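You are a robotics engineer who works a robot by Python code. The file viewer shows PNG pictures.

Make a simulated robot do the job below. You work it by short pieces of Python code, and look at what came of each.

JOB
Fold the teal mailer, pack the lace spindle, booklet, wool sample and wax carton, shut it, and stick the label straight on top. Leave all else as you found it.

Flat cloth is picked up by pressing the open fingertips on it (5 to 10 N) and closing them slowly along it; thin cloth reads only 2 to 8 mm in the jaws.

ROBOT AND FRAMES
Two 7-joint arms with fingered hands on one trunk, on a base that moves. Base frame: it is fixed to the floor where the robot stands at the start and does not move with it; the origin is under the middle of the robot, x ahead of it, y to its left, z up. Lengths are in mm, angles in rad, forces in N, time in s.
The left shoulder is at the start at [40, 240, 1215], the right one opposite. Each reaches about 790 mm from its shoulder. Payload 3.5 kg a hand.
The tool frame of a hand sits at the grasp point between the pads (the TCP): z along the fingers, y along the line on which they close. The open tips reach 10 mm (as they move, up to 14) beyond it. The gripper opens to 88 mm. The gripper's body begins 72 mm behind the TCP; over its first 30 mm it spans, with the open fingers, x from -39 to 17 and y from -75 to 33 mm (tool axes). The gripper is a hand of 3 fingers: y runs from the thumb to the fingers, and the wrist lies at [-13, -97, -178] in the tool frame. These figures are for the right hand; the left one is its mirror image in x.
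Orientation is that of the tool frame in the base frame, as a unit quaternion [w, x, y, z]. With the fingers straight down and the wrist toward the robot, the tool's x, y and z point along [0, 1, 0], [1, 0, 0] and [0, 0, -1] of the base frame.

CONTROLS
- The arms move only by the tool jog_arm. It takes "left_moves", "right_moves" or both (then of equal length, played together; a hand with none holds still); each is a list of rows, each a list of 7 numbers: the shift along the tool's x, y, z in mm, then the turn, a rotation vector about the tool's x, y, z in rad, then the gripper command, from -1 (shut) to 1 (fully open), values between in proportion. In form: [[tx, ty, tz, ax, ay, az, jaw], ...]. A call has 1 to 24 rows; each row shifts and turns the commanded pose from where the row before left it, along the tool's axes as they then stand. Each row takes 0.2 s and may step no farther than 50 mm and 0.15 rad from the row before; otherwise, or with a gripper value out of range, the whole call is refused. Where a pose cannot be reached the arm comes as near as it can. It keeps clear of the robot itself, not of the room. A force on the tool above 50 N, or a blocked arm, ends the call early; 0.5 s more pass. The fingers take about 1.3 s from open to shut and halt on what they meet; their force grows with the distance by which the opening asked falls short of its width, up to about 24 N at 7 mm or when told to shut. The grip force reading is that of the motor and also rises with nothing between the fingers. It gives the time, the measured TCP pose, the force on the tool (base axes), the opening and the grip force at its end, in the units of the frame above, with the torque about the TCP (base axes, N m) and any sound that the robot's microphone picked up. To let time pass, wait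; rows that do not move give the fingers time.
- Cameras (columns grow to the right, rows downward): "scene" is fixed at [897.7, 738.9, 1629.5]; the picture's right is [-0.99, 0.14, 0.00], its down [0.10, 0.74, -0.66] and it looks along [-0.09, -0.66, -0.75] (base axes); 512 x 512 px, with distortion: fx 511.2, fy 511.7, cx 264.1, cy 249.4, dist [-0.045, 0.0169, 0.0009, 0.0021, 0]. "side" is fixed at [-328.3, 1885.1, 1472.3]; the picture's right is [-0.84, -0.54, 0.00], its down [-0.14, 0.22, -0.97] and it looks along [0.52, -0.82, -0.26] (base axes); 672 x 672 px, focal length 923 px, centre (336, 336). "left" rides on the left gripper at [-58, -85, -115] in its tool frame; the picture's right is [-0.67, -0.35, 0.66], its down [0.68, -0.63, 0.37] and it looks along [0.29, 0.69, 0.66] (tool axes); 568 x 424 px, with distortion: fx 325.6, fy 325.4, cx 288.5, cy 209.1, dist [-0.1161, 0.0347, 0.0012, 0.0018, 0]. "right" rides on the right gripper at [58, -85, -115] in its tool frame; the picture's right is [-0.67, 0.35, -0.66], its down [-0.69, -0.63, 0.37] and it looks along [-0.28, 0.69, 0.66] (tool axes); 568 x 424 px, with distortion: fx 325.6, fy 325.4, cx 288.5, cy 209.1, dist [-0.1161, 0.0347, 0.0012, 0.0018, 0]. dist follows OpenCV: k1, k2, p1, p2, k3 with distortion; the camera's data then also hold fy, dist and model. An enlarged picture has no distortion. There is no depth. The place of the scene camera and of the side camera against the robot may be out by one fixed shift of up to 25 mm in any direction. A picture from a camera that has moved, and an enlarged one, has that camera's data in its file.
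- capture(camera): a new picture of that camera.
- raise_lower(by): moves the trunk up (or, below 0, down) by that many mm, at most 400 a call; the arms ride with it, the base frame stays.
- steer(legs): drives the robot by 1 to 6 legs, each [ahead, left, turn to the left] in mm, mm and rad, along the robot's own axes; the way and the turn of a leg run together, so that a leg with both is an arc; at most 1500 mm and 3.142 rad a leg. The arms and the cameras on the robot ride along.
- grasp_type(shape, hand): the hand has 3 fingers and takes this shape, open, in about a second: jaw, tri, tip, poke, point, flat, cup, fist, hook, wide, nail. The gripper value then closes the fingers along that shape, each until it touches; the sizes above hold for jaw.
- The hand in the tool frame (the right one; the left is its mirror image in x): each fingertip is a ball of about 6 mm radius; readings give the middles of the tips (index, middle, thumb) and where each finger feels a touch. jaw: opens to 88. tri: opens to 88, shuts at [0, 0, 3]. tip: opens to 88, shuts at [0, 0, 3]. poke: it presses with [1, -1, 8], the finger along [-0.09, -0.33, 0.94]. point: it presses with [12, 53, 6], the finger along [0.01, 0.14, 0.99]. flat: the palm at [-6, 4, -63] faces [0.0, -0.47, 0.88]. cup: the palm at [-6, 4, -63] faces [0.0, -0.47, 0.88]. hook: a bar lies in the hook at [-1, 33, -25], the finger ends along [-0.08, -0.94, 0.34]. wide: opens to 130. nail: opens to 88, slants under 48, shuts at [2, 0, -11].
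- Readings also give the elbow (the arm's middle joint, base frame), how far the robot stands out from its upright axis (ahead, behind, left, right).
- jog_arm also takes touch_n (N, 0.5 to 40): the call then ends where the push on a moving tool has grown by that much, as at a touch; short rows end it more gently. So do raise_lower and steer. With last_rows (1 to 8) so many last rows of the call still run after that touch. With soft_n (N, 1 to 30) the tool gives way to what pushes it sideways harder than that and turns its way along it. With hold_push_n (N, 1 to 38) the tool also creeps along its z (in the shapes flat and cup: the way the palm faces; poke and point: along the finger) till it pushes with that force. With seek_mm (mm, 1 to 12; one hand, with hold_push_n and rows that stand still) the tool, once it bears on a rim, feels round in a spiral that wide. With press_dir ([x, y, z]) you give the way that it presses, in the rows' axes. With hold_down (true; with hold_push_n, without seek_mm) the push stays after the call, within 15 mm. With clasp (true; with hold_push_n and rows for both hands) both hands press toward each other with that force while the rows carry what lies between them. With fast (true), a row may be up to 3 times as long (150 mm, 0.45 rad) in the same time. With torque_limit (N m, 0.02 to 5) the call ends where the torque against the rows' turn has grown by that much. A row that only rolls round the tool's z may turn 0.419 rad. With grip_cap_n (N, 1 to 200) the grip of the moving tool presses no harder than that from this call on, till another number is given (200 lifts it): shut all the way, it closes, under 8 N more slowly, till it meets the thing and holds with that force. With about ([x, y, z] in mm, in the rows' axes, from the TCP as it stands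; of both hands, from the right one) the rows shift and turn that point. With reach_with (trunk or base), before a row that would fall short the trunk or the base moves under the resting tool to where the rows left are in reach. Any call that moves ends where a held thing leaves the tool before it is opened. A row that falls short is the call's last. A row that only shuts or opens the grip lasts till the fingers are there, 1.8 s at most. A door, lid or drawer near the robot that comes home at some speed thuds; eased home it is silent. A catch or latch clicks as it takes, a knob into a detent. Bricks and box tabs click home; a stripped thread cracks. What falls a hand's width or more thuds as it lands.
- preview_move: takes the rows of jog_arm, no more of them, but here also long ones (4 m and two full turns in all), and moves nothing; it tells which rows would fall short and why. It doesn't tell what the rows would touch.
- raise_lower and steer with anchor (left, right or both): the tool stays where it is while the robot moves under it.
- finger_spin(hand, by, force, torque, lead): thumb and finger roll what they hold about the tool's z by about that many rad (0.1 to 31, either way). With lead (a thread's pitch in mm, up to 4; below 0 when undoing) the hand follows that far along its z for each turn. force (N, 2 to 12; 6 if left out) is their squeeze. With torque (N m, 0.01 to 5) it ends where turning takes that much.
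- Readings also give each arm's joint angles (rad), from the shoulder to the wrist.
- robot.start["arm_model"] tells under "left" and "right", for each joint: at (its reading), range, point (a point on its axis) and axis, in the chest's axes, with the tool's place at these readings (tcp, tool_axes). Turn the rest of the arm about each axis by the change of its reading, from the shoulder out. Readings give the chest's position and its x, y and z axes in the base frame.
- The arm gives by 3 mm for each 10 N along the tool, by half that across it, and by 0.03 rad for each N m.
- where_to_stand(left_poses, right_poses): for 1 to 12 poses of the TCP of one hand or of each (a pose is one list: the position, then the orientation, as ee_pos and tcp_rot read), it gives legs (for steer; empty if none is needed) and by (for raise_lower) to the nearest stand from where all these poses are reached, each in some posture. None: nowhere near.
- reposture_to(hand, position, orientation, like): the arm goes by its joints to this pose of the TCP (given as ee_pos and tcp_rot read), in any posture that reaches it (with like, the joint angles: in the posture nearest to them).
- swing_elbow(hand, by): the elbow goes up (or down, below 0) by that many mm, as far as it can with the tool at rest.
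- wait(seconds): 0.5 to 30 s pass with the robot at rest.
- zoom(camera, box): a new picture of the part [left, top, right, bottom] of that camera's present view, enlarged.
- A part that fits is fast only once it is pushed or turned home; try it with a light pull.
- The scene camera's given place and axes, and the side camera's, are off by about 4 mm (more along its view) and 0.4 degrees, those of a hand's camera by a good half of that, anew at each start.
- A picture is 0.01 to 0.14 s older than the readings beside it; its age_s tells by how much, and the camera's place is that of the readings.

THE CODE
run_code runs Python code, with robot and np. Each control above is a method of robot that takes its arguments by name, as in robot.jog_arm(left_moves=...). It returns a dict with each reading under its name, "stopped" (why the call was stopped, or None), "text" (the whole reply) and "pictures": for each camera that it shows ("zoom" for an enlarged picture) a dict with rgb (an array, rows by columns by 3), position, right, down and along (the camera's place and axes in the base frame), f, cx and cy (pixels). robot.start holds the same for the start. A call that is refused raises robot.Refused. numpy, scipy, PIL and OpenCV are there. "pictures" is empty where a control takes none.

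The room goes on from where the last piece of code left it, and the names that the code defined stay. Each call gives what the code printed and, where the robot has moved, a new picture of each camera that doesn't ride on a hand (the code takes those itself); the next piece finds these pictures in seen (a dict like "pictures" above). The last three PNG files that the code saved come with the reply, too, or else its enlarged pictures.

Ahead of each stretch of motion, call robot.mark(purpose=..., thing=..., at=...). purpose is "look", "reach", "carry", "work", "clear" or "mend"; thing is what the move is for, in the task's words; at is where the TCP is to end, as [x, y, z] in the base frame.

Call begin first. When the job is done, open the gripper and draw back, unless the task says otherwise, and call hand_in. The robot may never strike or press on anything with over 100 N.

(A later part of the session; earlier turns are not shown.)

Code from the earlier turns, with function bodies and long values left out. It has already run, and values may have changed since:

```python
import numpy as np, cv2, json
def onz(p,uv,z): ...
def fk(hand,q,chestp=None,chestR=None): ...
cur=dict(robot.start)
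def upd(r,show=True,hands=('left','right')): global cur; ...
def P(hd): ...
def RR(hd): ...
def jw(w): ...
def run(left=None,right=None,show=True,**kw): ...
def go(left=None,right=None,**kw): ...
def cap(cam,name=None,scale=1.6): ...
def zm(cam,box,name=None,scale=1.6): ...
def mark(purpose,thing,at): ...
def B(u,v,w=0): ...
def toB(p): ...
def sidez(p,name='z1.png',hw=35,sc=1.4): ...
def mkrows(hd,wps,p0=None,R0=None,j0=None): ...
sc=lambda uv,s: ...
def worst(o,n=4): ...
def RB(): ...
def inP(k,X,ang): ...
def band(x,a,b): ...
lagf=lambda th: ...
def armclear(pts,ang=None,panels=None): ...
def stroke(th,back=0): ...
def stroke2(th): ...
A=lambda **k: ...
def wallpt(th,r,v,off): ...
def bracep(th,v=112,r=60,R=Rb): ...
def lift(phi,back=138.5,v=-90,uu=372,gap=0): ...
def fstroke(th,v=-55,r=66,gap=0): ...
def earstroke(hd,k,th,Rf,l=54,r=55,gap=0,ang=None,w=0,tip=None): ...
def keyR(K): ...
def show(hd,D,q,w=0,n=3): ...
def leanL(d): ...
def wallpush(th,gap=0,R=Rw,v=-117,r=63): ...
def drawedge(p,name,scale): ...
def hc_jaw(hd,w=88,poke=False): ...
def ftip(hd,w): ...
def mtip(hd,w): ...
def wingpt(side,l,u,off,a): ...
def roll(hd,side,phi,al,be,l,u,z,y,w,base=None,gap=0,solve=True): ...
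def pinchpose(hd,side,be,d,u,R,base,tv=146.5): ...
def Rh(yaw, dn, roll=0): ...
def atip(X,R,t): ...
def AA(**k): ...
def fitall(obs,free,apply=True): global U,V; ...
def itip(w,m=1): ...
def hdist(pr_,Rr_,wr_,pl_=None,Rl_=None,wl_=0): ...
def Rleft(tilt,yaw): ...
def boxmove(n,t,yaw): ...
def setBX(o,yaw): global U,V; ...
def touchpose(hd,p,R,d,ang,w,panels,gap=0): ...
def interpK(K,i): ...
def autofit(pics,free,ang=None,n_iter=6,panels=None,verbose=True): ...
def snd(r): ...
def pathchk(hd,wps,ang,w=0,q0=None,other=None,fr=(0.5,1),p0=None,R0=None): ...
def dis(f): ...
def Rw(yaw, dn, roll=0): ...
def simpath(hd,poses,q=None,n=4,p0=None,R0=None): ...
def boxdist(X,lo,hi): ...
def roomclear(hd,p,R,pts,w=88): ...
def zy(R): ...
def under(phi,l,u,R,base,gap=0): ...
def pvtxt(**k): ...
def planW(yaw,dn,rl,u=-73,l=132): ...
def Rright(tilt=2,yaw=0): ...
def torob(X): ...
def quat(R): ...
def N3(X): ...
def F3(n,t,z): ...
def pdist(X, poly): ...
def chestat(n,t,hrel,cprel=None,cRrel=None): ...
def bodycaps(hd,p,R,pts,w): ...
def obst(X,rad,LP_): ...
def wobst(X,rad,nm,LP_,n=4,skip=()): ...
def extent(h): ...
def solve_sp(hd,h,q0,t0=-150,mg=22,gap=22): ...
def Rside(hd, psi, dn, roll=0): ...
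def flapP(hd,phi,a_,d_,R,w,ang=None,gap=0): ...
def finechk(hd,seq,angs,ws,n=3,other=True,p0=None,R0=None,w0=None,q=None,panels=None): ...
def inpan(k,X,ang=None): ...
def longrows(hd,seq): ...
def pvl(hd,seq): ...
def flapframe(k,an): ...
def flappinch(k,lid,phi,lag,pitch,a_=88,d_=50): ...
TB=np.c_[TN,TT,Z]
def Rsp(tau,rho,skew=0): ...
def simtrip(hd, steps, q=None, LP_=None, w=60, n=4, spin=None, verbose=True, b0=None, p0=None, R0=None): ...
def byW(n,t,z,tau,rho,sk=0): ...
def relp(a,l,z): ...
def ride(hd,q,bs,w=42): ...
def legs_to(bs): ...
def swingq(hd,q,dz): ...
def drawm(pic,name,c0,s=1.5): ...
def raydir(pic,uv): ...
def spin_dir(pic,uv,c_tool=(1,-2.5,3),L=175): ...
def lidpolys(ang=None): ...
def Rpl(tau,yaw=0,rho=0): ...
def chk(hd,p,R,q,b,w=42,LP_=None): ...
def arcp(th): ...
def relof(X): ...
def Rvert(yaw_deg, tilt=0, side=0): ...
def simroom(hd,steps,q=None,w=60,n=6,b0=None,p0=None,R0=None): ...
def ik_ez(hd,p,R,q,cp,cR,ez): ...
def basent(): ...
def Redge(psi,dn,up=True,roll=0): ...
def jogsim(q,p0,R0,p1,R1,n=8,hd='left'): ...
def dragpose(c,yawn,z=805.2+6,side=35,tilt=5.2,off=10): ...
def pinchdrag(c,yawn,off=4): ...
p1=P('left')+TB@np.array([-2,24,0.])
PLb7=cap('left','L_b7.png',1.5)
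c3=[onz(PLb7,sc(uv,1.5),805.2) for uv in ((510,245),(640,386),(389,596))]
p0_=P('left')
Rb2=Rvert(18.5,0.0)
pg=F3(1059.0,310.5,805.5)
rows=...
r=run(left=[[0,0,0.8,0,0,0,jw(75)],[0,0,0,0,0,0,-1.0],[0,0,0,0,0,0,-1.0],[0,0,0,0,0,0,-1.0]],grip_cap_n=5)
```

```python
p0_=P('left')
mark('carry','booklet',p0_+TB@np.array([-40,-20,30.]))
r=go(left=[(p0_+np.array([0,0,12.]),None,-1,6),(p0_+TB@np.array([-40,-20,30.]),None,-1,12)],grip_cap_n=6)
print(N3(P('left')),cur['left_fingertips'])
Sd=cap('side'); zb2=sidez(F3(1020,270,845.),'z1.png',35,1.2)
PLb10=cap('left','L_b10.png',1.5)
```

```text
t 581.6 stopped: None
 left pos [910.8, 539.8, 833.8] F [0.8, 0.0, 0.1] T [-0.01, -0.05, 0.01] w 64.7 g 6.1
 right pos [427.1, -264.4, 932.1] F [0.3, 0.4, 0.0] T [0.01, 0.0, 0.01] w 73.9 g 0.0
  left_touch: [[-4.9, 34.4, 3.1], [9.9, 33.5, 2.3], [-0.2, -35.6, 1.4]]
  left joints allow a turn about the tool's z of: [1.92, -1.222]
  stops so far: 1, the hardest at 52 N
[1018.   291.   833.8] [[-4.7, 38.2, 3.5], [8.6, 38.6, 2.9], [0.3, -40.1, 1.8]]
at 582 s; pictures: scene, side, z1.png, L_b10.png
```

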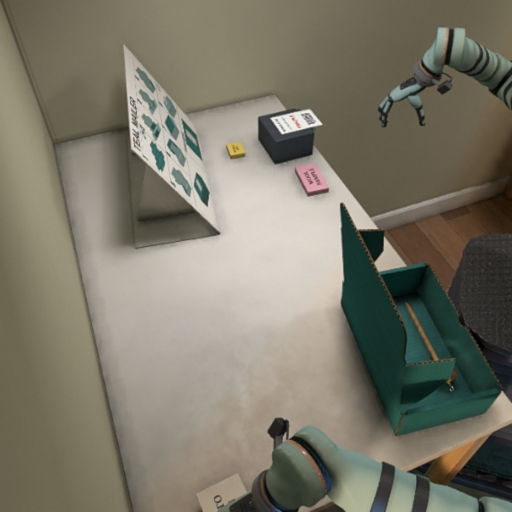

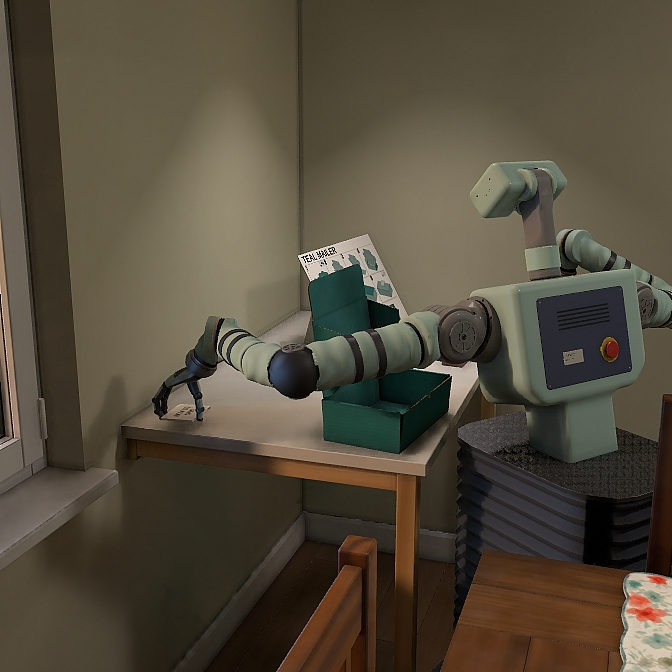

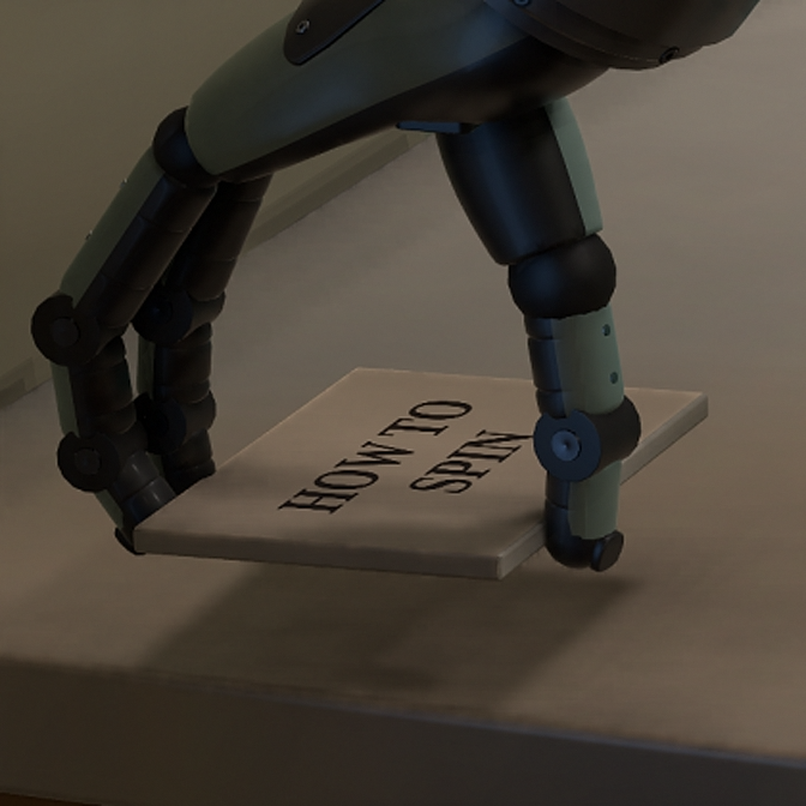

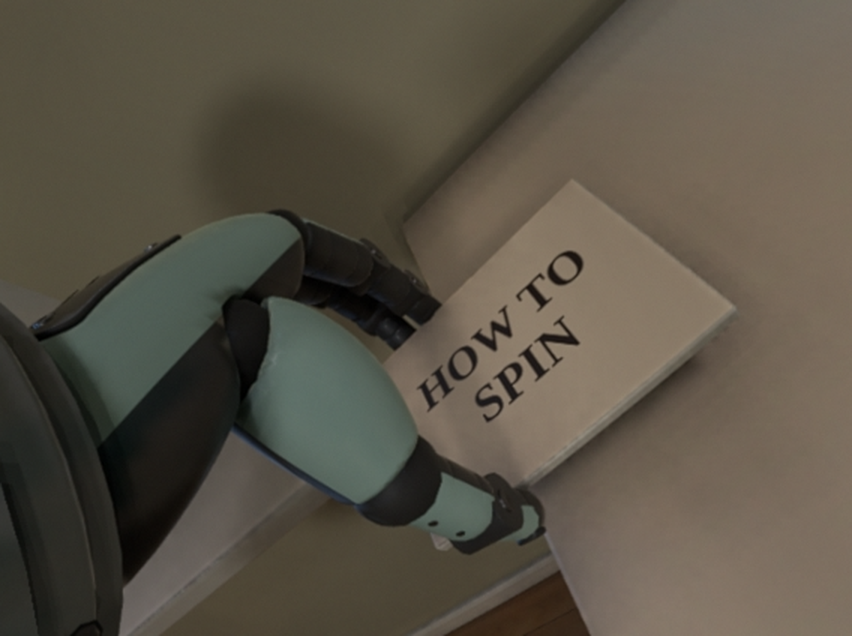

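```python
S3=(120,25,-8)
Rpb=Rvert(6.3-1.0,0)
pside=F3(950,385,945); Rs_=Rvert(8,0,-2)
ppl=B(18,-24,9.3)
tr=[('side',None,(pside,Rs_)),('drive',S3,None),('w1',None,(F3(550,330,960),Rvert(20,0,-2))),('w2',None,(B(-5,0,140),Rvert(7,0,-2))),('w3',None,(B(12,-22,85),Rpb)),('dn',None,(ppl,Rpb))]
simtrip('left',tr,w=76,n=10,spin=np.array([-0.45,0,0.02])); simroom('left',tr,w=76); ride('right',np.array(cur['right_joint angles']),[S3])
```

```text
side e 0 [-0.34  1.32  0.98  1.78  1.67 -1.71  0.97] tcp [950. 385. 945.] elb [ 625.  533. 1010.] wr [ 854.  403. 1123.] | ('cam/card', 524.8) ('m2/wall', 86.9) ('whorl/table', 22.4) ('sh/front', 105.2)
drive e 0 [-0.34  1.32  0.98  1.78  1.67 -1.71  0.97] tcp [584. 600. 945.] elb [ 230.  553. 1010.] wr [ 494.  564. 1123.] | ('shaft/card', 646.6) ('m1/wall', 174.5) ('shaft/plate', 654.0) ('cam/tuck', 111.7)
w1 e 0 [-0.41  1.63  1.    2.46  1.84 -1.71  1.6 ] tcp [550. 330. 960.] elb [ 276.  549. 1091.] wr [ 453.  328. 1138.] | ('shaft/card', 639.0) ('i2/wall', 518.9) ('shaft/table', 147.5) ('shaft/sL', 63.6)
w2 e 0 [-0.58  2.54  1.02  2.18  1.67 -1.17  1.85] tcp [618. 124. 943.] elb [ 427.  389. 1235.] wr [ 522.  143. 1122.] | ('shaft/card', 438.5) ('m1/wall', 478.8) ('whorl/table', 120.9) ('m2/flL', 26.6)
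w3 e 5 [-1.13  2.55  1.43  2.13  1.43 -1.3   1.89] tcp [632. 100. 888.] elb [ 468.  402. 1154.] wr [ 537.  137. 1067.] | ('shaft/card', 399.7) ('m1/wall', 464.4) ('whorl/table', 65.9) ('m2/lid', 20.6)
dn e 28 [-1.13  2.55  1.18  2.14  1.1  -1.    1.97] tcp [637.  97. 813.] elb [ 468.  405. 1148.] wr [ 539.  168. 1002.] | ('shaft/card', 385.9) ('m1/wall', 458.8) ('whorl/table', -9.8) ('m2/back', 7.9)
room [('upper/chair', 52.3), ('upper/chair', 58.2), ('elbow/chair', 80.7)]
right (120, 25, -8) right wall 228 dispenser 89
at 582 s; pictures: none, as the robot has not moved
```

```python
SB=np.array([-0.45,0,0.02])
def jointsim(hd,q1,q2,cp,cR,w=76,spin=None,n=10):
    best={}; rb={}
    for s in np.linspace(0,1,n+1):
        p,R,pts=fk(hd,q1+(q2-q1)*s,cp,cR); X,rad,nm=bodycaps(hd,p,R,pts,w)
        if spin is not None:
            X=np.vstack([X]+[p+R@(spin*168+np.array([0,y_,0])) for y_ in(-34,34)]); rad=np.r_[rad,3,3]; nm=nm+['held']*2
        for k,v in obst(X,rad,lidpolys()).items():
            for i,x_ in enumerate(v): best[(nm[i],k)]=min(best.get((nm[i],k),1e9),x_)
        for k,v in roomclear(hd,p,R,pts,w).items(): rb[k]=min(rb.get(k,1e9),v)
        if abs(s*4-round(s*4))<0.05: print('   ',N3(p).round(),'tilt',round(np.degrees(np.arccos(-R[2,2]))),'elb',N3(pts[3]).round())
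    print(worst(best,2),worst(rb,2))
for S3 in [(100,25,-8),(110,10,-6)]:
    q1,b_,p_,R_=simtrip('left',[('side',None,(pside,Rs_)),('drive',S3,None)],w=76,n=8,spin=SB)
    cp,cR=chestat(*S3); pw1=F3(565,215,965); Rw1=Rvert(10,0,-2)
    for ez in (930,):
        q2=ik_ez('left',pw1,Rw1,q1,cp,cR,ez); print(q2.round(2)); jointsim('left',q1,q2,cp,cR,spin=SB,n=12)
        tr=[('w2',None,(B(0,0,135),Rvert(7,0,-2))),('w3',None,(B(12,-22,85),Rpb)),('dn',None,(ppl,Rpb))]
        simtrip('left',tr,q=q2,b0=S3,p0=pw1,R0=Rw1,w=76,n=6,spin=SB); simroom('left',tr,q=q2,b0=S3,p0=pw1,R0=Rw1)
```

```text
side e 0 [-0.33  1.32  0.98  1.78  1.67 -1.71  0.97] tcp [950. 385. 945.] elb [ 625.  533. 1009.] wr [ 854.  403. 1123.] | ('cam/card', 527.7) ('m2/wall', 88.5) ('whorl/table', 25.2) ('sh/front', 105.4)
drive e 0 [-0.33  1.32  0.98  1.78  1.67 -1.71  0.97] tcp [564. 600. 945.] elb [ 210.  553. 1009.] wr [ 474.  564. 1123.] | ('shaft/card', 652.7) ('m1/wall', 184.4) ('shaft/plate', 659.4) ('cam/tuck', 112.4)
[ 0.91  1.04 -0.03  2.46  2.33 -2.84  2.3 ]
    [564. 600. 945.] tilt 2 elb [ 210.  553. 1009.]
    [578. 489. 913.] tilt 10 elb [254. 542. 968.]
    [582. 384. 911.] tilt 14 elb [311. 521. 941.]
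    [577. 293. 929.] tilt 10 elb [375. 490. 936.]
    [566. 216. 963.] tilt 1 elb [437. 450. 953.]
[('held/iL', 28.7), ('held/sL', 30.2)] [('upper/chair', 37.7), ('elbow/chair', 71.2)]
w2 e 0 [ 1.11  0.75 -0.36  2.21  2.01 -2.84  2.22] tcp [622. 123. 938.] elb [490. 358. 931.] wr [ 527.  142. 1117.] | ('shaft/card', 433.9) ('m1/wall', 473.8) ('whorl/table', 115.9) ('m2/lid', 41.5)
w3 e 0 [ 0.93  0.43 -0.24  2.16  1.61 -2.81  1.89] tcp [632. 100. 888.] elb [454. 296. 849.] wr [ 538.  128. 1066.] | ('shaft/card', 399.7) ('m1/wall', 464.4) ('fore/table', 60.8) ('m2/lid', 20.6)
dn e 0 [ 0.76  0.44 -0.34  2.1   1.11 -2.29  1.49] tcp [637.  97. 813.] elb [415. 315. 818.] wr [544. 125. 990.] | ('shaft/card', 385.9) ('m1/wall', 458.8) ('whorl/table', -9.8) ('m2/back', 7.9)
room [('elbow/tab', 12.5), ('elbow/tab', 13.0), ('upper/tab', 19.5)]
side e 0 [-0.33  1.32  0.98  1.78  1.67 -1.71  0.97] tcp [950. 385. 945.] elb [ 625.  533. 1009.] wr [ 854.  403. 1123.] | ('cam/card', 527.7) ('m2/wall', 88.5) ('whorl/table', 25.2) ('sh/front', 105.4)
drive e 0 [-0.33  1.32  0.98  1.78  1.67 -1.71  0.97] tcp [554. 601. 945.] elb [ 202.  541. 1009.] wr [ 465.  562. 1123.] | ('shaft/card', 653.8) ('m1/wall', 184.4) ('shaft/plate', 660.5) ('cam/tuck', 113.1)
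[ 0.9   1.03 -0.02  2.46  2.34 -2.84  2.27]
    [554. 601. 945.] tilt 2 elb [ 202.  541. 1009.]
    [571. 490. 914.] tilt 10 elb [245. 532. 967.]
    [577. 385. 911.] tilt 14 elb [303. 513. 940.]
    [575. 294. 930.] tilt 10 elb [368. 484. 933.]
    [566. 216. 963.] tilt 1 elb [431. 445. 950.]
[('held/iL', 29.4), ('held/sL', 30.8)] [('upper/chair', 32.3), ('elbow/chair', 57.1)]
w2 e 0 [ 1.11  0.74 -0.35  2.23  2.02 -2.84  2.21] tcp [622. 123. 938.] elb [487. 356. 929.] wr [ 527.  142. 1117.] | ('shaft/card', 433.9) ('m1/wall', 473.8) ('whorl/table', 115.9) ('m2/lid', 41.5)
w3 e 0 [ 0.92  0.43 -0.25  2.18  1.64 -2.82  1.89] tcp [632. 100. 888.] elb [453. 293. 847.] wr [ 538.  128. 1066.] | ('shaft/card', 399.7) ('m1/wall', 464.4) ('whorl/table', 65.9) ('m2/lid', 20.6)
dn e 0 [ 0.75  0.43 -0.33  2.13  1.11 -2.3   1.46] tcp [637.  97. 813.] elb [410. 308. 814.] wr [544. 125. 990.] | ('shaft/card', 385.9) ('m1/wall', 458.8) ('whorl/table', -9.8) ('m2/back', 7.9)
room [('elbow/tab', 12.1), ('elbow/tab', 13.2), ('upper/tab', 19.1)]
at 582 s; pictures: none, as the robot has not moved
```

```python
for S3 in [(-30,20,-30),(-70,20,-33),(-20,-20,-30)]:
    tr=[('side',None,(pside,Rs_)),('drive',S3,None),('w1',None,(F3(560,290,955),Rvert(14,0,-2))),('w2',None,(B(-8,5,135),Rvert(7,0,-2))),('w3',None,(B(12,-22,85),Rpb)),('dn',None,(ppl,Rpb))]
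    simtrip('left',tr,w=76,n=10,spin=SB); simroom('left',tr,w=76); ride('right',np.array(cur['right_joint angles']),[S3]); print()
```

```text
side e 0 [-0.34  1.32  0.98  1.78  1.67 -1.71  0.97] tcp [950. 385. 945.] elb [ 625.  533. 1010.] wr [ 854.  403. 1123.] | ('cam/card', 524.8) ('m2/wall', 86.9) ('whorl/table', 22.4) ('sh/front', 105.2)
drive e 0 [-0.34  1.32  0.98  1.78  1.67 -1.71  0.97] tcp [616. 379. 945.] elb [ 270.  468. 1010.] wr [ 519.  380. 1123.] | ('shaft/card', 618.6) ('m1/wall', 179.0) ('shaft/table', 135.5) ('shaft/flL', 56.9)
w1 e 0 [-0.44  1.35  1.05  2.13  1.76 -1.8   1.29] tcp [560. 290. 955.] elb [ 262.  473. 1028.] wr [ 463.  298. 1133.] | ('shaft/card', 602.3) ('m2/wall', 487.8) ('whorl/table', 129.5) ('whorl/sL', 48.6)
w2 e 0 [-0.42  2.04  0.65  1.98  1.65 -1.22  1.49] tcp [615. 129. 938.] elb [ 360.  381. 1170.] wr [ 520.  148. 1117.] | ('shaft/card', 442.5) ('m1/wall', 481.1) ('whorl/table', 115.9) ('m2/flL', 29.2)
w3 e 0 [-0.61  2.22  0.63  1.9   1.5  -0.91  1.55] tcp [632. 100. 888.] elb [ 383.  337. 1187.] wr [ 538.  128. 1066.] | ('shaft/card', 399.8) ('m1/wall', 464.4) ('whorl/table', 65.9) ('m2/lid', 20.6)
dn e 0 [-0.87  2.35  0.64  1.83  1.19 -0.71  1.78] tcp [637.  97. 813.] elb [ 409.  302. 1173.] wr [544. 125. 990.] | ('shaft/card', 385.9) ('m1/wall', 458.8) ('whorl/table', -9.8) ('m2/back', 7.9)
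room [('upper/chair', 57.6), ('upper/chair', 63.9), ('upper/chair', 70.5)]
right (-30, 20, -30) right wall 226 dispenser 149

side e 0 [-0.34  1.32  0.98  1.78  1.67 -1.71  0.97] tcp [950. 385. 945.] elb [ 625.  533. 1010.] wr [ 854.  403. 1123.] | ('cam/card', 524.8) ('m2/wall', 86.9) ('whorl/table', 22.4) ('sh/front', 105.2)
drive e 0 [-0.34  1.32  0.98  1.78  1.67 -1.71  0.97] tcp [594. 345. 945.] elb [ 253.  452. 1010.] wr [ 497.  351. 1123.] | ('shaft/card', 606.9) ('m1/wall', 181.6) ('shaft/table', 135.2) ('shaft/flL', 29.4)
w1 e 0 [-0.41  1.35  1.02  2.    1.72 -1.78  1.21] tcp [560. 290. 955.] elb [ 249.  455. 1024.] wr [ 463.  298. 1133.] | ('shaft/card', 602.3) ('m1/wall', 507.0) ('whorl/table', 127.5) ('whorl/sL', 48.6)
w2 e 0 [-0.37  2.02  0.56  1.85  1.67 -1.16  1.37] tcp [615. 129. 938.] elb [ 337.  364. 1167.] wr [ 520.  148. 1117.] | ('shaft/card', 442.5) ('m1/wall', 481.1) ('whorl/table', 115.9) ('m2/flL', 29.2)
w3 e 0 [-0.6   2.22  0.54  1.76  1.57 -0.82  1.4 ] tcp [632. 100. 888.] elb [ 358.  317. 1187.] wr [ 538.  128. 1066.] | ('shaft/card', 399.8) ('m1/wall', 464.4) ('whorl/table', 65.9) ('m2/lid', 20.6)
dn e 0 [-0.87  2.36  0.56  1.69  1.29 -0.59  1.63] tcp [637.  97. 813.] elb [ 383.  279. 1172.] wr [544. 125. 990.] | ('shaft/card', 385.9) ('m1/wall', 458.8) ('whorl/table', -9.8) ('m2/back', 7.9)
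room [('upper/chair', 45.8), ('upper/chair', 49.4), ('upper/chair', 58.9)]
right (-70, 20, -33) right wall 232 dispenser 149

side e 0 [-0.34  1.32  0.98  1.78  1.67 -1.71  0.97] tcp [950. 385. 945.] elb [ 625.  533. 1010.] wr [ 854.  403. 1123.] | ('cam/card', 524.8) ('m2/wall', 86.9) ('whorl/table', 22.4) ('sh/front', 105.2)
drive e 0 [-0.34  1.32  0.98  1.78  1.67 -1.71  0.97] tcp [626. 339. 945.] elb [ 280.  428. 1010.] wr [ 529.  340. 1123.] | ('shaft/card', 601.9) ('m1/wall', 178.0) ('shaft/table', 135.2) ('shaft/flL', 21.9)
w1 e 0 [-0.47  1.24  1.13  2.1   1.78 -1.83  1.16] tcp [560. 290. 955.] elb [ 247.  439. 1008.] wr [ 463.  298. 1133.] | ('shaft/card', 602.3) ('m2/wall', 478.8) ('whorl/table', 126.5) ('shaft/flL', 46.3)
w2 e 0 [-0.34  1.82  0.66  2.03  1.65 -1.37  1.41] tcp [615. 129. 938.] elb [ 350.  380. 1126.] wr [ 520.  148. 1117.] | ('shaft/card', 442.5) ('m1/wall', 481.1) ('whorl/table', 115.9) ('m2/flL', 29.2)
w3 e 0 [-0.47  2.04  0.52  1.97  1.48 -0.98  1.47] tcp [632. 100. 888.] elb [ 372.  340. 1166.] wr [ 538.  128. 1066.] | ('shaft/card', 399.8) ('m1/wall', 464.4) ('whorl/table', 65.9) ('m2/lid', 20.6)
dn e 0 [-0.77  2.23  0.52  1.9   1.14 -0.69  1.74] tcp [637.  97. 813.] elb [ 401.  297. 1172.] wr [544. 125. 990.] | ('shaft/card', 385.9) ('m1/wall', 458.8) ('whorl/table', -9.8) ('m2/back', 7.9)
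room [('upper/chair', 61.2), ('elbow/chair', 67.8), ('upper/chair', 74.9)]
right (-20, -20, -30) right wall 186 dispenser 149
at 582 s; pictures: none, as the robot has not moved
```

```python
S3=(-45,12,-30)
mark('carry','booklet',ppl)
r=go(left=[(pside,Rs_,-1,22)],grip_cap_n=7)
print(N3(P('left')),cur['left_fingertips'],cur['left_joint angles'],N3(np.array(cur['left_elbow'])))
simtrip('left',[('drive',S3,None)],w=76,n=14,spin=SB); simroom('left',[('drive',S3,None)],w=76,n=10)
Sd=cap('side'); zb2=sidez(P('left'),'z1.png',40,1.2)
PLb11=cap('left','L_b11.png',1.5)
```

```text
t 583.7 stopped: None
 left pos [821.2, 616.0, 946.4] F [0.0, 0.2, -0.2] T [0.01, -0.03, 0.01] w 66.4 g 6.7
 right pos [427.1, -264.3, 932.0] F [-0.2, -0.2, 0.6] T [0.02, -0.01, 0.01] w 73.9 g 0.1
  left_touch: [[-5.3, 34.9, 4.5], [9.4, 34.0, 3.6], [0.3, -35.7, 3.4]]
  left joints allow a turn about the tool's z of: [1.571, -1.571]
  stops so far: 1, the hardest at 52 N
[950.6 387.5 946.4] [[-4.8, 38.6, 4.8], [8.6, 38.6, 2.9], [-0.5, -39.9, 3.5]] [-0.396, 1.326, 1.005, 1.789, 1.67, -1.667, 0.963] [ 618.9  534.4 1019. ]
drive e 0 [-0.4   1.33  1.    1.79  1.67 -1.67  0.96] tcp [598. 375. 944.] elb [ 248.  464. 1017.] wr [ 500.  375. 1122.] | ('shaft/card', 620.5) ('m1/wall', 173.4) ('shaft/table', 133.9) ('shaft/flL', 53.7)
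room [('upper/chair', 46.8), ('elbow/chair', 68.0), ('fore/chair', 78.0)]
at 584 s; pictures: scene, side, z1.png, L_b11.png
```

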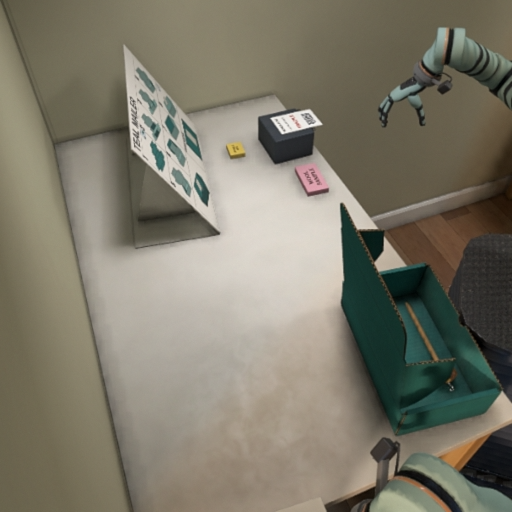

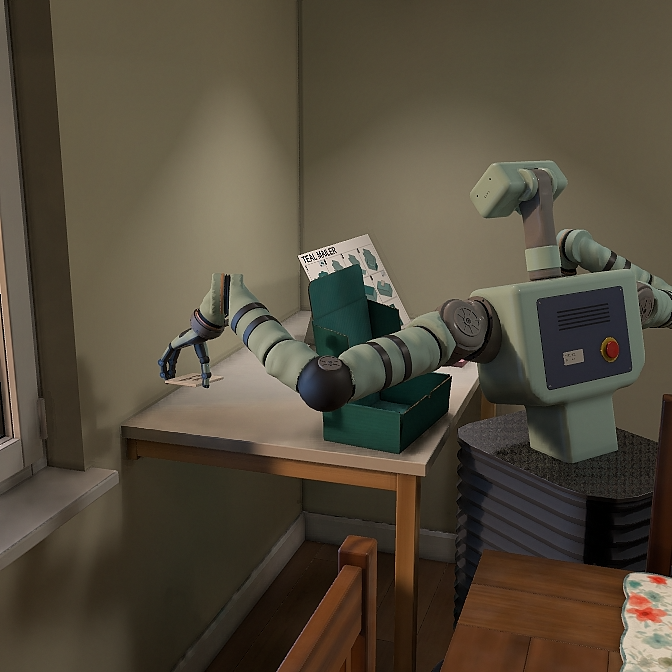

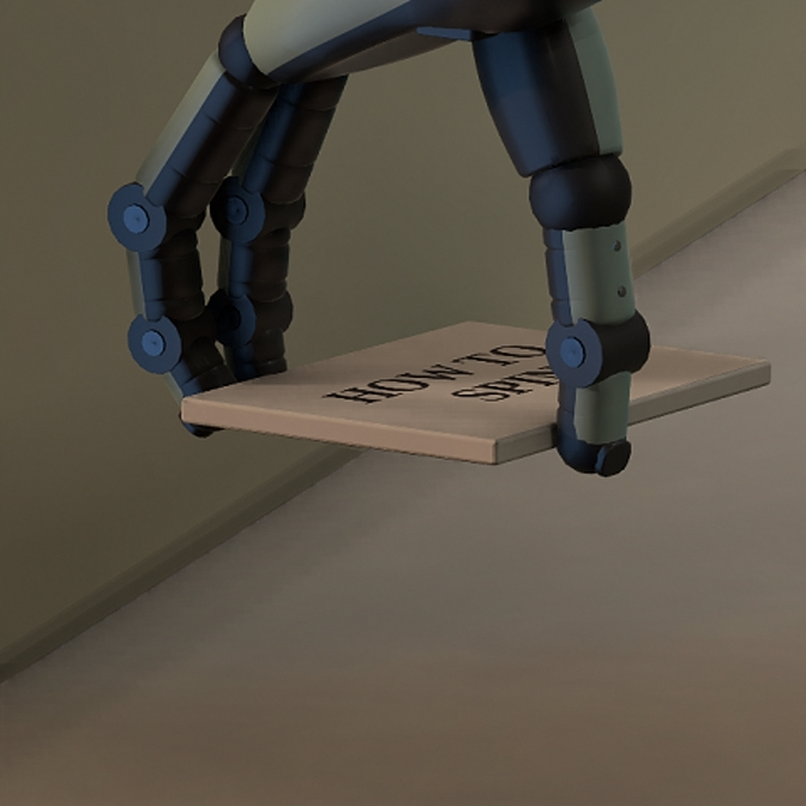

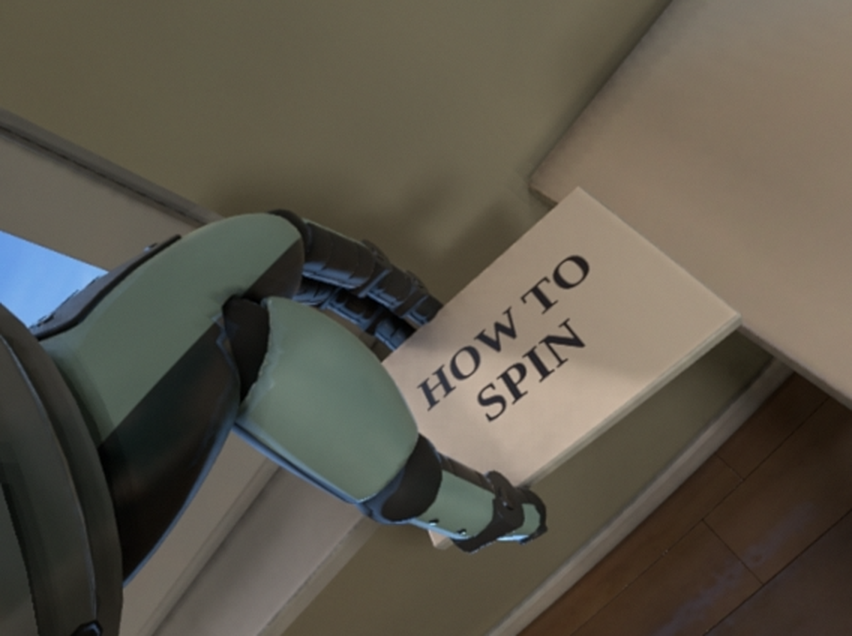

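```python
mark('carry','booklet',ppl)
r=robot.steer(legs=legs_to([S3])); upd(r,False)
if not r['stopped']:
    r=go(left=[(F3(562,285,955),Rvert(14,0,2),-1,34),(B(-8,5,135),Rvert(7,0,6),-1,30),(B(10,-18,80),Rvert(5.3,0,8),-1,22)])
else: print(r['text'])
PLb12=cap('left','L_b12.png',1.5)
print(basent(),toB(P('left')),cur['left_fingertips'],cur['left_joint angles'],N3(np.array(cur['left_elbow'])))
```

```text
t 589.3 stopped: None
 left pos [581.6, 260.3, 883.3] F [-0.3, 0.9, -1.1] T [0.0, 0.01, 0.03] w 65.1 g 7.2
 right pos [246.9, -420.4, 930.2] F [0.4, 0.0, -0.4] T [0.02, 0.0, 0.0] w 73.9 g 0.0
  left_touch: [[-5.2, 34.9, 3.7], [10.1, 33.7, 3.6], [-0.3, -34.4, 2.2]]
  left joints allow a turn about the tool's z of: [0.175, -1.571]
  stops so far: 1, the hardest at 52 N
[-47.77  11.4  -30.23] [  8.53 -17.91  79.9 ] [[-4.8, 38.6, 4.8], [8.6, 38.6, 2.9], [-0.1, -39.5, 1.8]] [-0.52, 2.176, 0.454, 1.854, 1.52, -0.675, 1.429] [ 354.9  342.4 1189.1]
at 589 s; pictures: scene, side, L_b12.png
```

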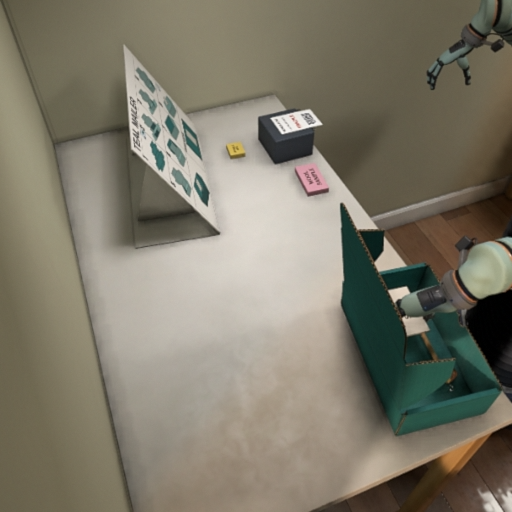

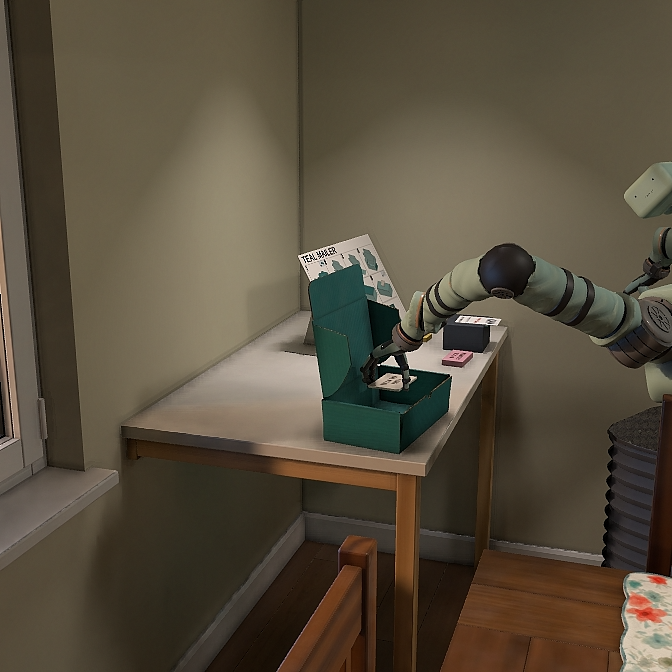

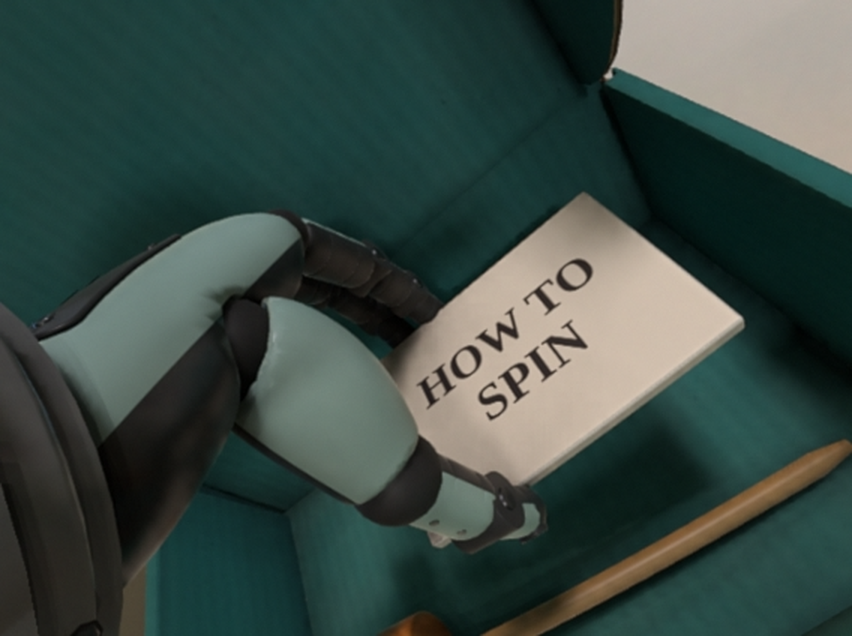

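```python
Rpb=Rvert(5.3,0,4); ppl=B(15,-24,10.5)
simtrip('left',[('dn',None,(ppl,Rpb))],w=76,n=4); pvl('left',[(ppl,Rpb)])
mark('carry','booklet',ppl)
r=go(left=[(ppl+np.array([0,0,9.]),Rpb,-1,16)],show=False); print(toB(P('left')),r['stopped'])
r=go(left=[(ppl-np.array([0,0,3.]),Rpb,-1,3)],touch_n=2.0)
print(toB(P('left')),cur['left_joint angles'])
PLb13=cap('left','L_b13.png',1.5)
```

```text
dn e 0 [-0.82  2.35  0.53  1.77  1.2  -0.54  1.72] tcp [634.  97. 814.] elb [ 389.  294. 1177.] wr [543. 138. 990.] | ('i2/card', 411.4) ('m1/wall', 461.3) ('m3/table', 3.8) ('m2/back', 10.9)
every row is in reach
[ 15.68 -25.16  18.2 ] None
t 592.1 stopped: stopped in row 4 (left hand): the force on the tool changed by as much as was asked; the commanded pose now lies on the row's line, as far along as the tool got
 left pos [589.2, 255.1, 814.4] F [0.2, -0.9, -0.1] T [0.03, 0.02, 0.01] w 65.1 g 6.5
 right pos [246.9, -420.3, 930.3] F [0.7, 0.1, -0.5] T [-0.03, -0.02, 0.03] w 73.9 g 0.1
  left_touch: [[-5.2, 34.7, 3.6], [9.3, 34.7, 3.1], [0.3, -34.7, 1.8]]
  left joints allow a turn about the tool's z of: [1.571, -1.047]
  stops so far: 1, the hardest at 52 N
  stopped in row 4 (left hand): the force on the tool changed by as much as was asked; the commanded pose now lies on the row's line, as far along as the tool got
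[ 15.42 -24.02  11.  ] [-0.813, 2.363, 0.51, 1.784, 1.166, -0.534, 1.765]
at 592 s; pictures: scene, side, L_b13.png
```

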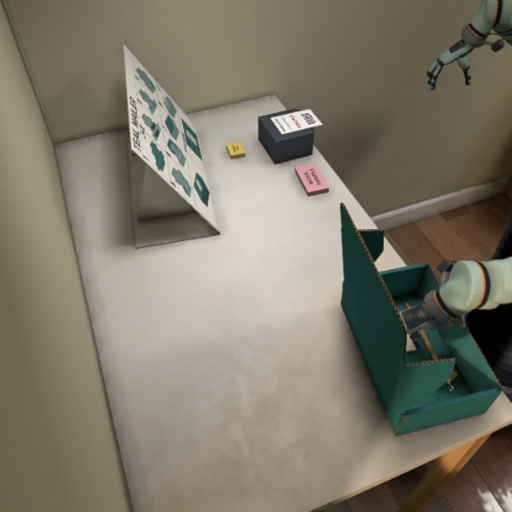

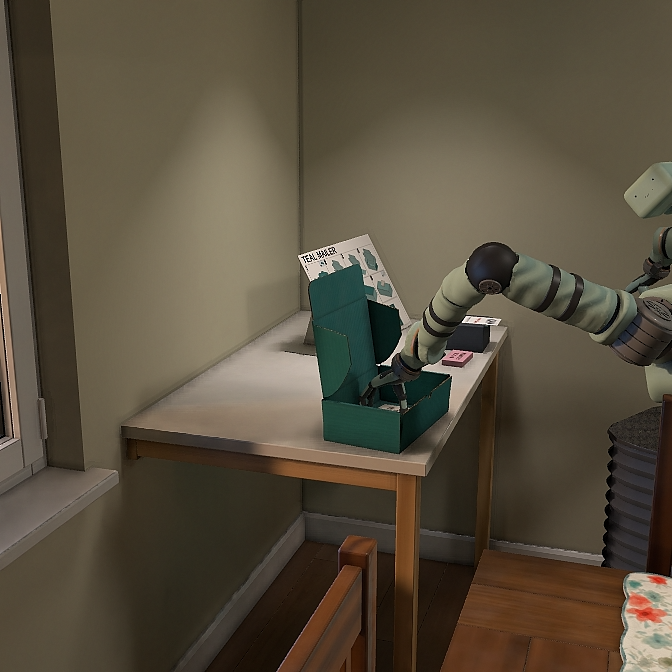

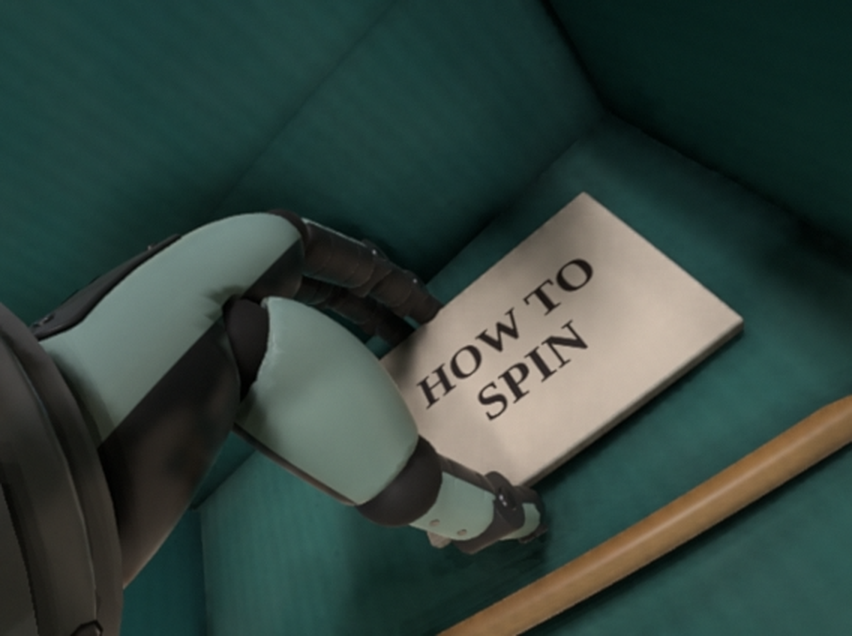

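```python
S4=(112,38,-6)
pk=F3(515,215,1000); Rk=Rvert(-8,0,15)
tr=[('up',None,(B(5,-15,110),Rvert(5,0,8))),('park',None,(pk,Rk)),('drive',S4,None)]
simtrip('left',tr,w=76,n=10); simroom('left',tr,w=76,n=10); ride('right',np.array(cur['right_joint angles']),[S4])
cp,cR=chestat(*S4); p,R,pts=fk('right',np.array(cur['right_joint angles']),cp,cR); print(N3(p).round(),(TB.T@R).round(2),N3(pts[3]).round(),cur['right_joint angles'])
```

```text
up e 0 [-0.4   2.11  0.46  1.86  1.65 -0.81  1.32] tcp [626. 108. 913.] elb [ 349.  358. 1180.] wr [ 536.  161. 1088.] | ('i2/card', 413.4) ('m1/wall', 461.9) ('m3/table', 14.3) ('m2/back', 12.3)
park e 0 [-0.42  1.37  1.15  2.06  2.16 -1.63  0.96] tcp [ 515.  215. 1000.] elb [ 250.  462. 1032.] wr [ 448.  306. 1168.] | ('i3/card', 455.1) ('m1/wall', 480.4) ('m3/table', 111.2) ('t3/front', 44.2)
drive e 0 [-0.42  1.37  1.15  2.06  2.16 -1.63  0.96] tcp [ 542.  455. 1000.] elb [ 198.  571. 1032.] wr [ 443.  510. 1168.] | ('i3/card', 618.2) ('m1/wall', 552.5) ('m3/table', 188.3) ('m2/flL', 87.2)
room [('upper/chair', 32.5), ('upper/chair', 48.3), ('elbow/chair', 66.6)]
right (112, 38, -6) right wall 215 dispenser 109
[ 473. -329.  931.] [[ 0.1   0.97 -0.21]
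 [ 1.   -0.1   0.02]
 [-0.   -0.21 -0.98]] [ 230. -500.  980.] [0.449, 1.304, 0.29, 2.361, 2.178, -2.271, 1.628]
at 592 s; pictures: none, as the robot has not moved
```

```python
pk=F3(530,175,1000); Rk=Rvert(-10,0,15)
tr=[('up',None,(B(5,-15,110),Rvert(5,0,8))),('park',None,(pk,Rk)),('drive',S4,None)]
simtrip('left',tr,w=76,n=10); simroom('left',tr,w=76,n=10)
p0_=P('left')
mark('clear','booklet',pk)
r=go(left=[(p0_+np.array([0,0,0.5]),None,jw(76),-2),(p0_+np.array([0,0,1.]),None,jw(76),-1),(p0_+RB()@np.array([-2,0,20.]),None,jw(76),10),(B(3,-12,110),Rvert(3,0,8),jw(76),30),(pk,Rk,jw(76),32)],grip_cap_n=200)
PLb14=cap('left','L_b14.png',1.5)
Sc=cap('scene'); zs=zm('scene',[370,270,490,390],'z2.png',1.5)
```

```text
up e 0 [-0.4   2.11  0.46  1.86  1.65 -0.81  1.32] tcp [626. 108. 913.] elb [ 349.  358. 1180.] wr [ 536.  161. 1088.] | ('i2/card', 413.4) ('m1/wall', 461.9) ('m3/table', 14.3) ('m2/back', 12.3)
park e 0 [-0.34  1.48  1.02  2.04  2.12 -1.54  0.98] tcp [ 530.  175. 1000.] elb [ 278.  450. 1051.] wr [ 466.  268. 1168.] | ('i3/card', 450.9) ('m1/wall', 478.8) ('m3/table', 111.2) ('m2/lid', 42.8)
drive e 0 [-0.34  1.48  1.02  2.04  2.12 -1.54  0.98] tcp [ 572.  424. 1000.] elb [ 229.  572. 1051.] wr [ 475.  483. 1168.] | ('i3/card', 577.2) ('m1/wall', 524.7) ('m3/table', 188.3) ('m2/flL', 61.1)
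room [('upper/chair', 51.8), ('upper/chair', 71.2), ('elbow/chair', 94.1)]
t 596.0 stopped: None
 left pos [467.9, 304.6, 998.0] F [-0.5, -0.1, -0.8] T [0.0, 0.0, 0.01] w 75.2 g 0.1
 right pos [246.7, -420.1, 930.3] F [-0.3, -0.4, -1.1] T [0.02, 0.01, -0.04] w 73.9 g 0.1
  left joints allow a turn about the tool's z of: [1.222, -1.571]
  stops so far: 1, the hardest at 52 N
at 596 s; pictures: scene, side, L_b14.png, z2.png
```

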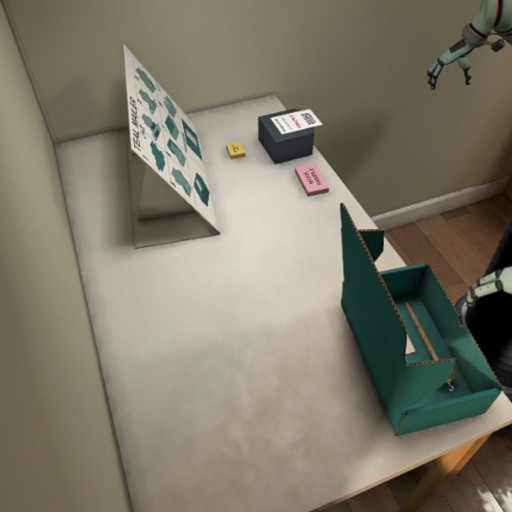

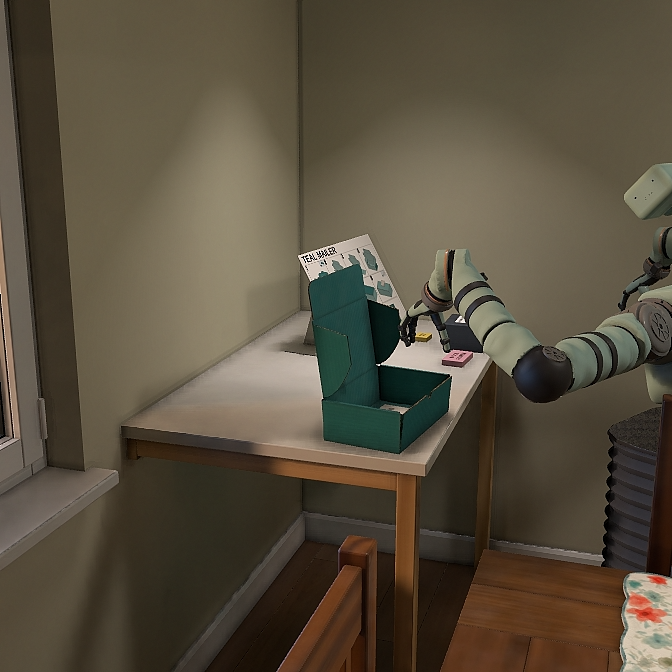

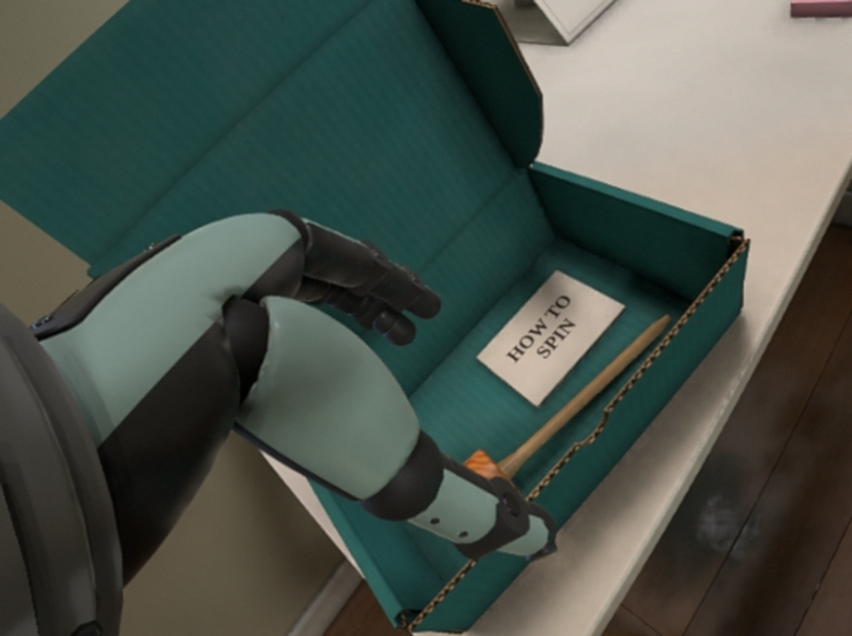

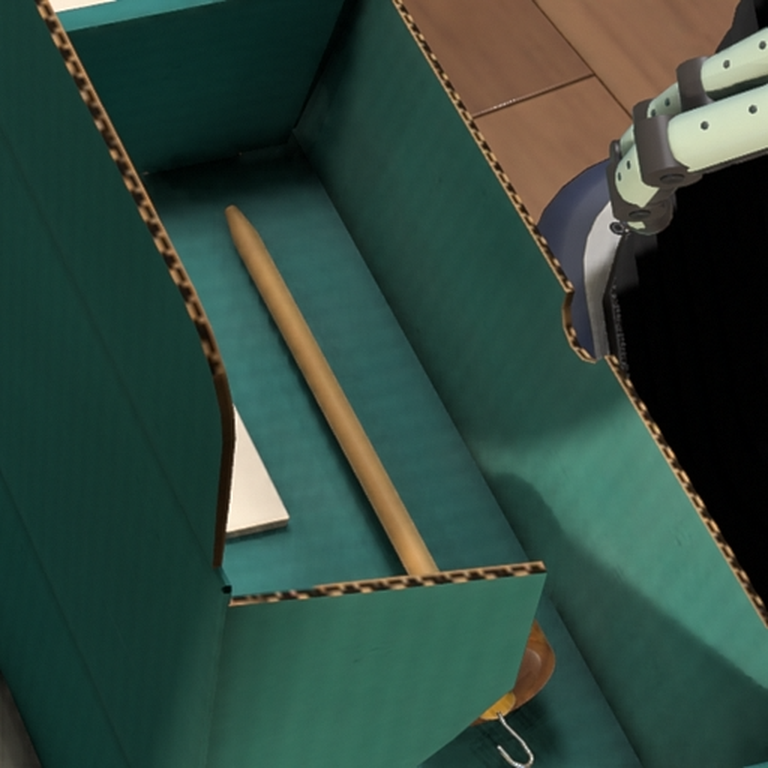

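```python
print('booklet',[toB(onz(PLb14,sc(uv,1.5),803.4+4.5)).round() for uv in ((556,271),(625,305),(538,404),(477,357))])
zA=zm('scene',[215,95,335,215],'z1.png',1.8)
zB=zm('side',[405,290,505,390],'z2.png',1.4)
```

```text
booklet [array([ 49., -99.,   4.]), array([-20., -99.,   4.]), array([-18.,  -0.,   4.]), array([51., -1.,  4.])]
at 596 s; pictures: z1.png, z2.png
```

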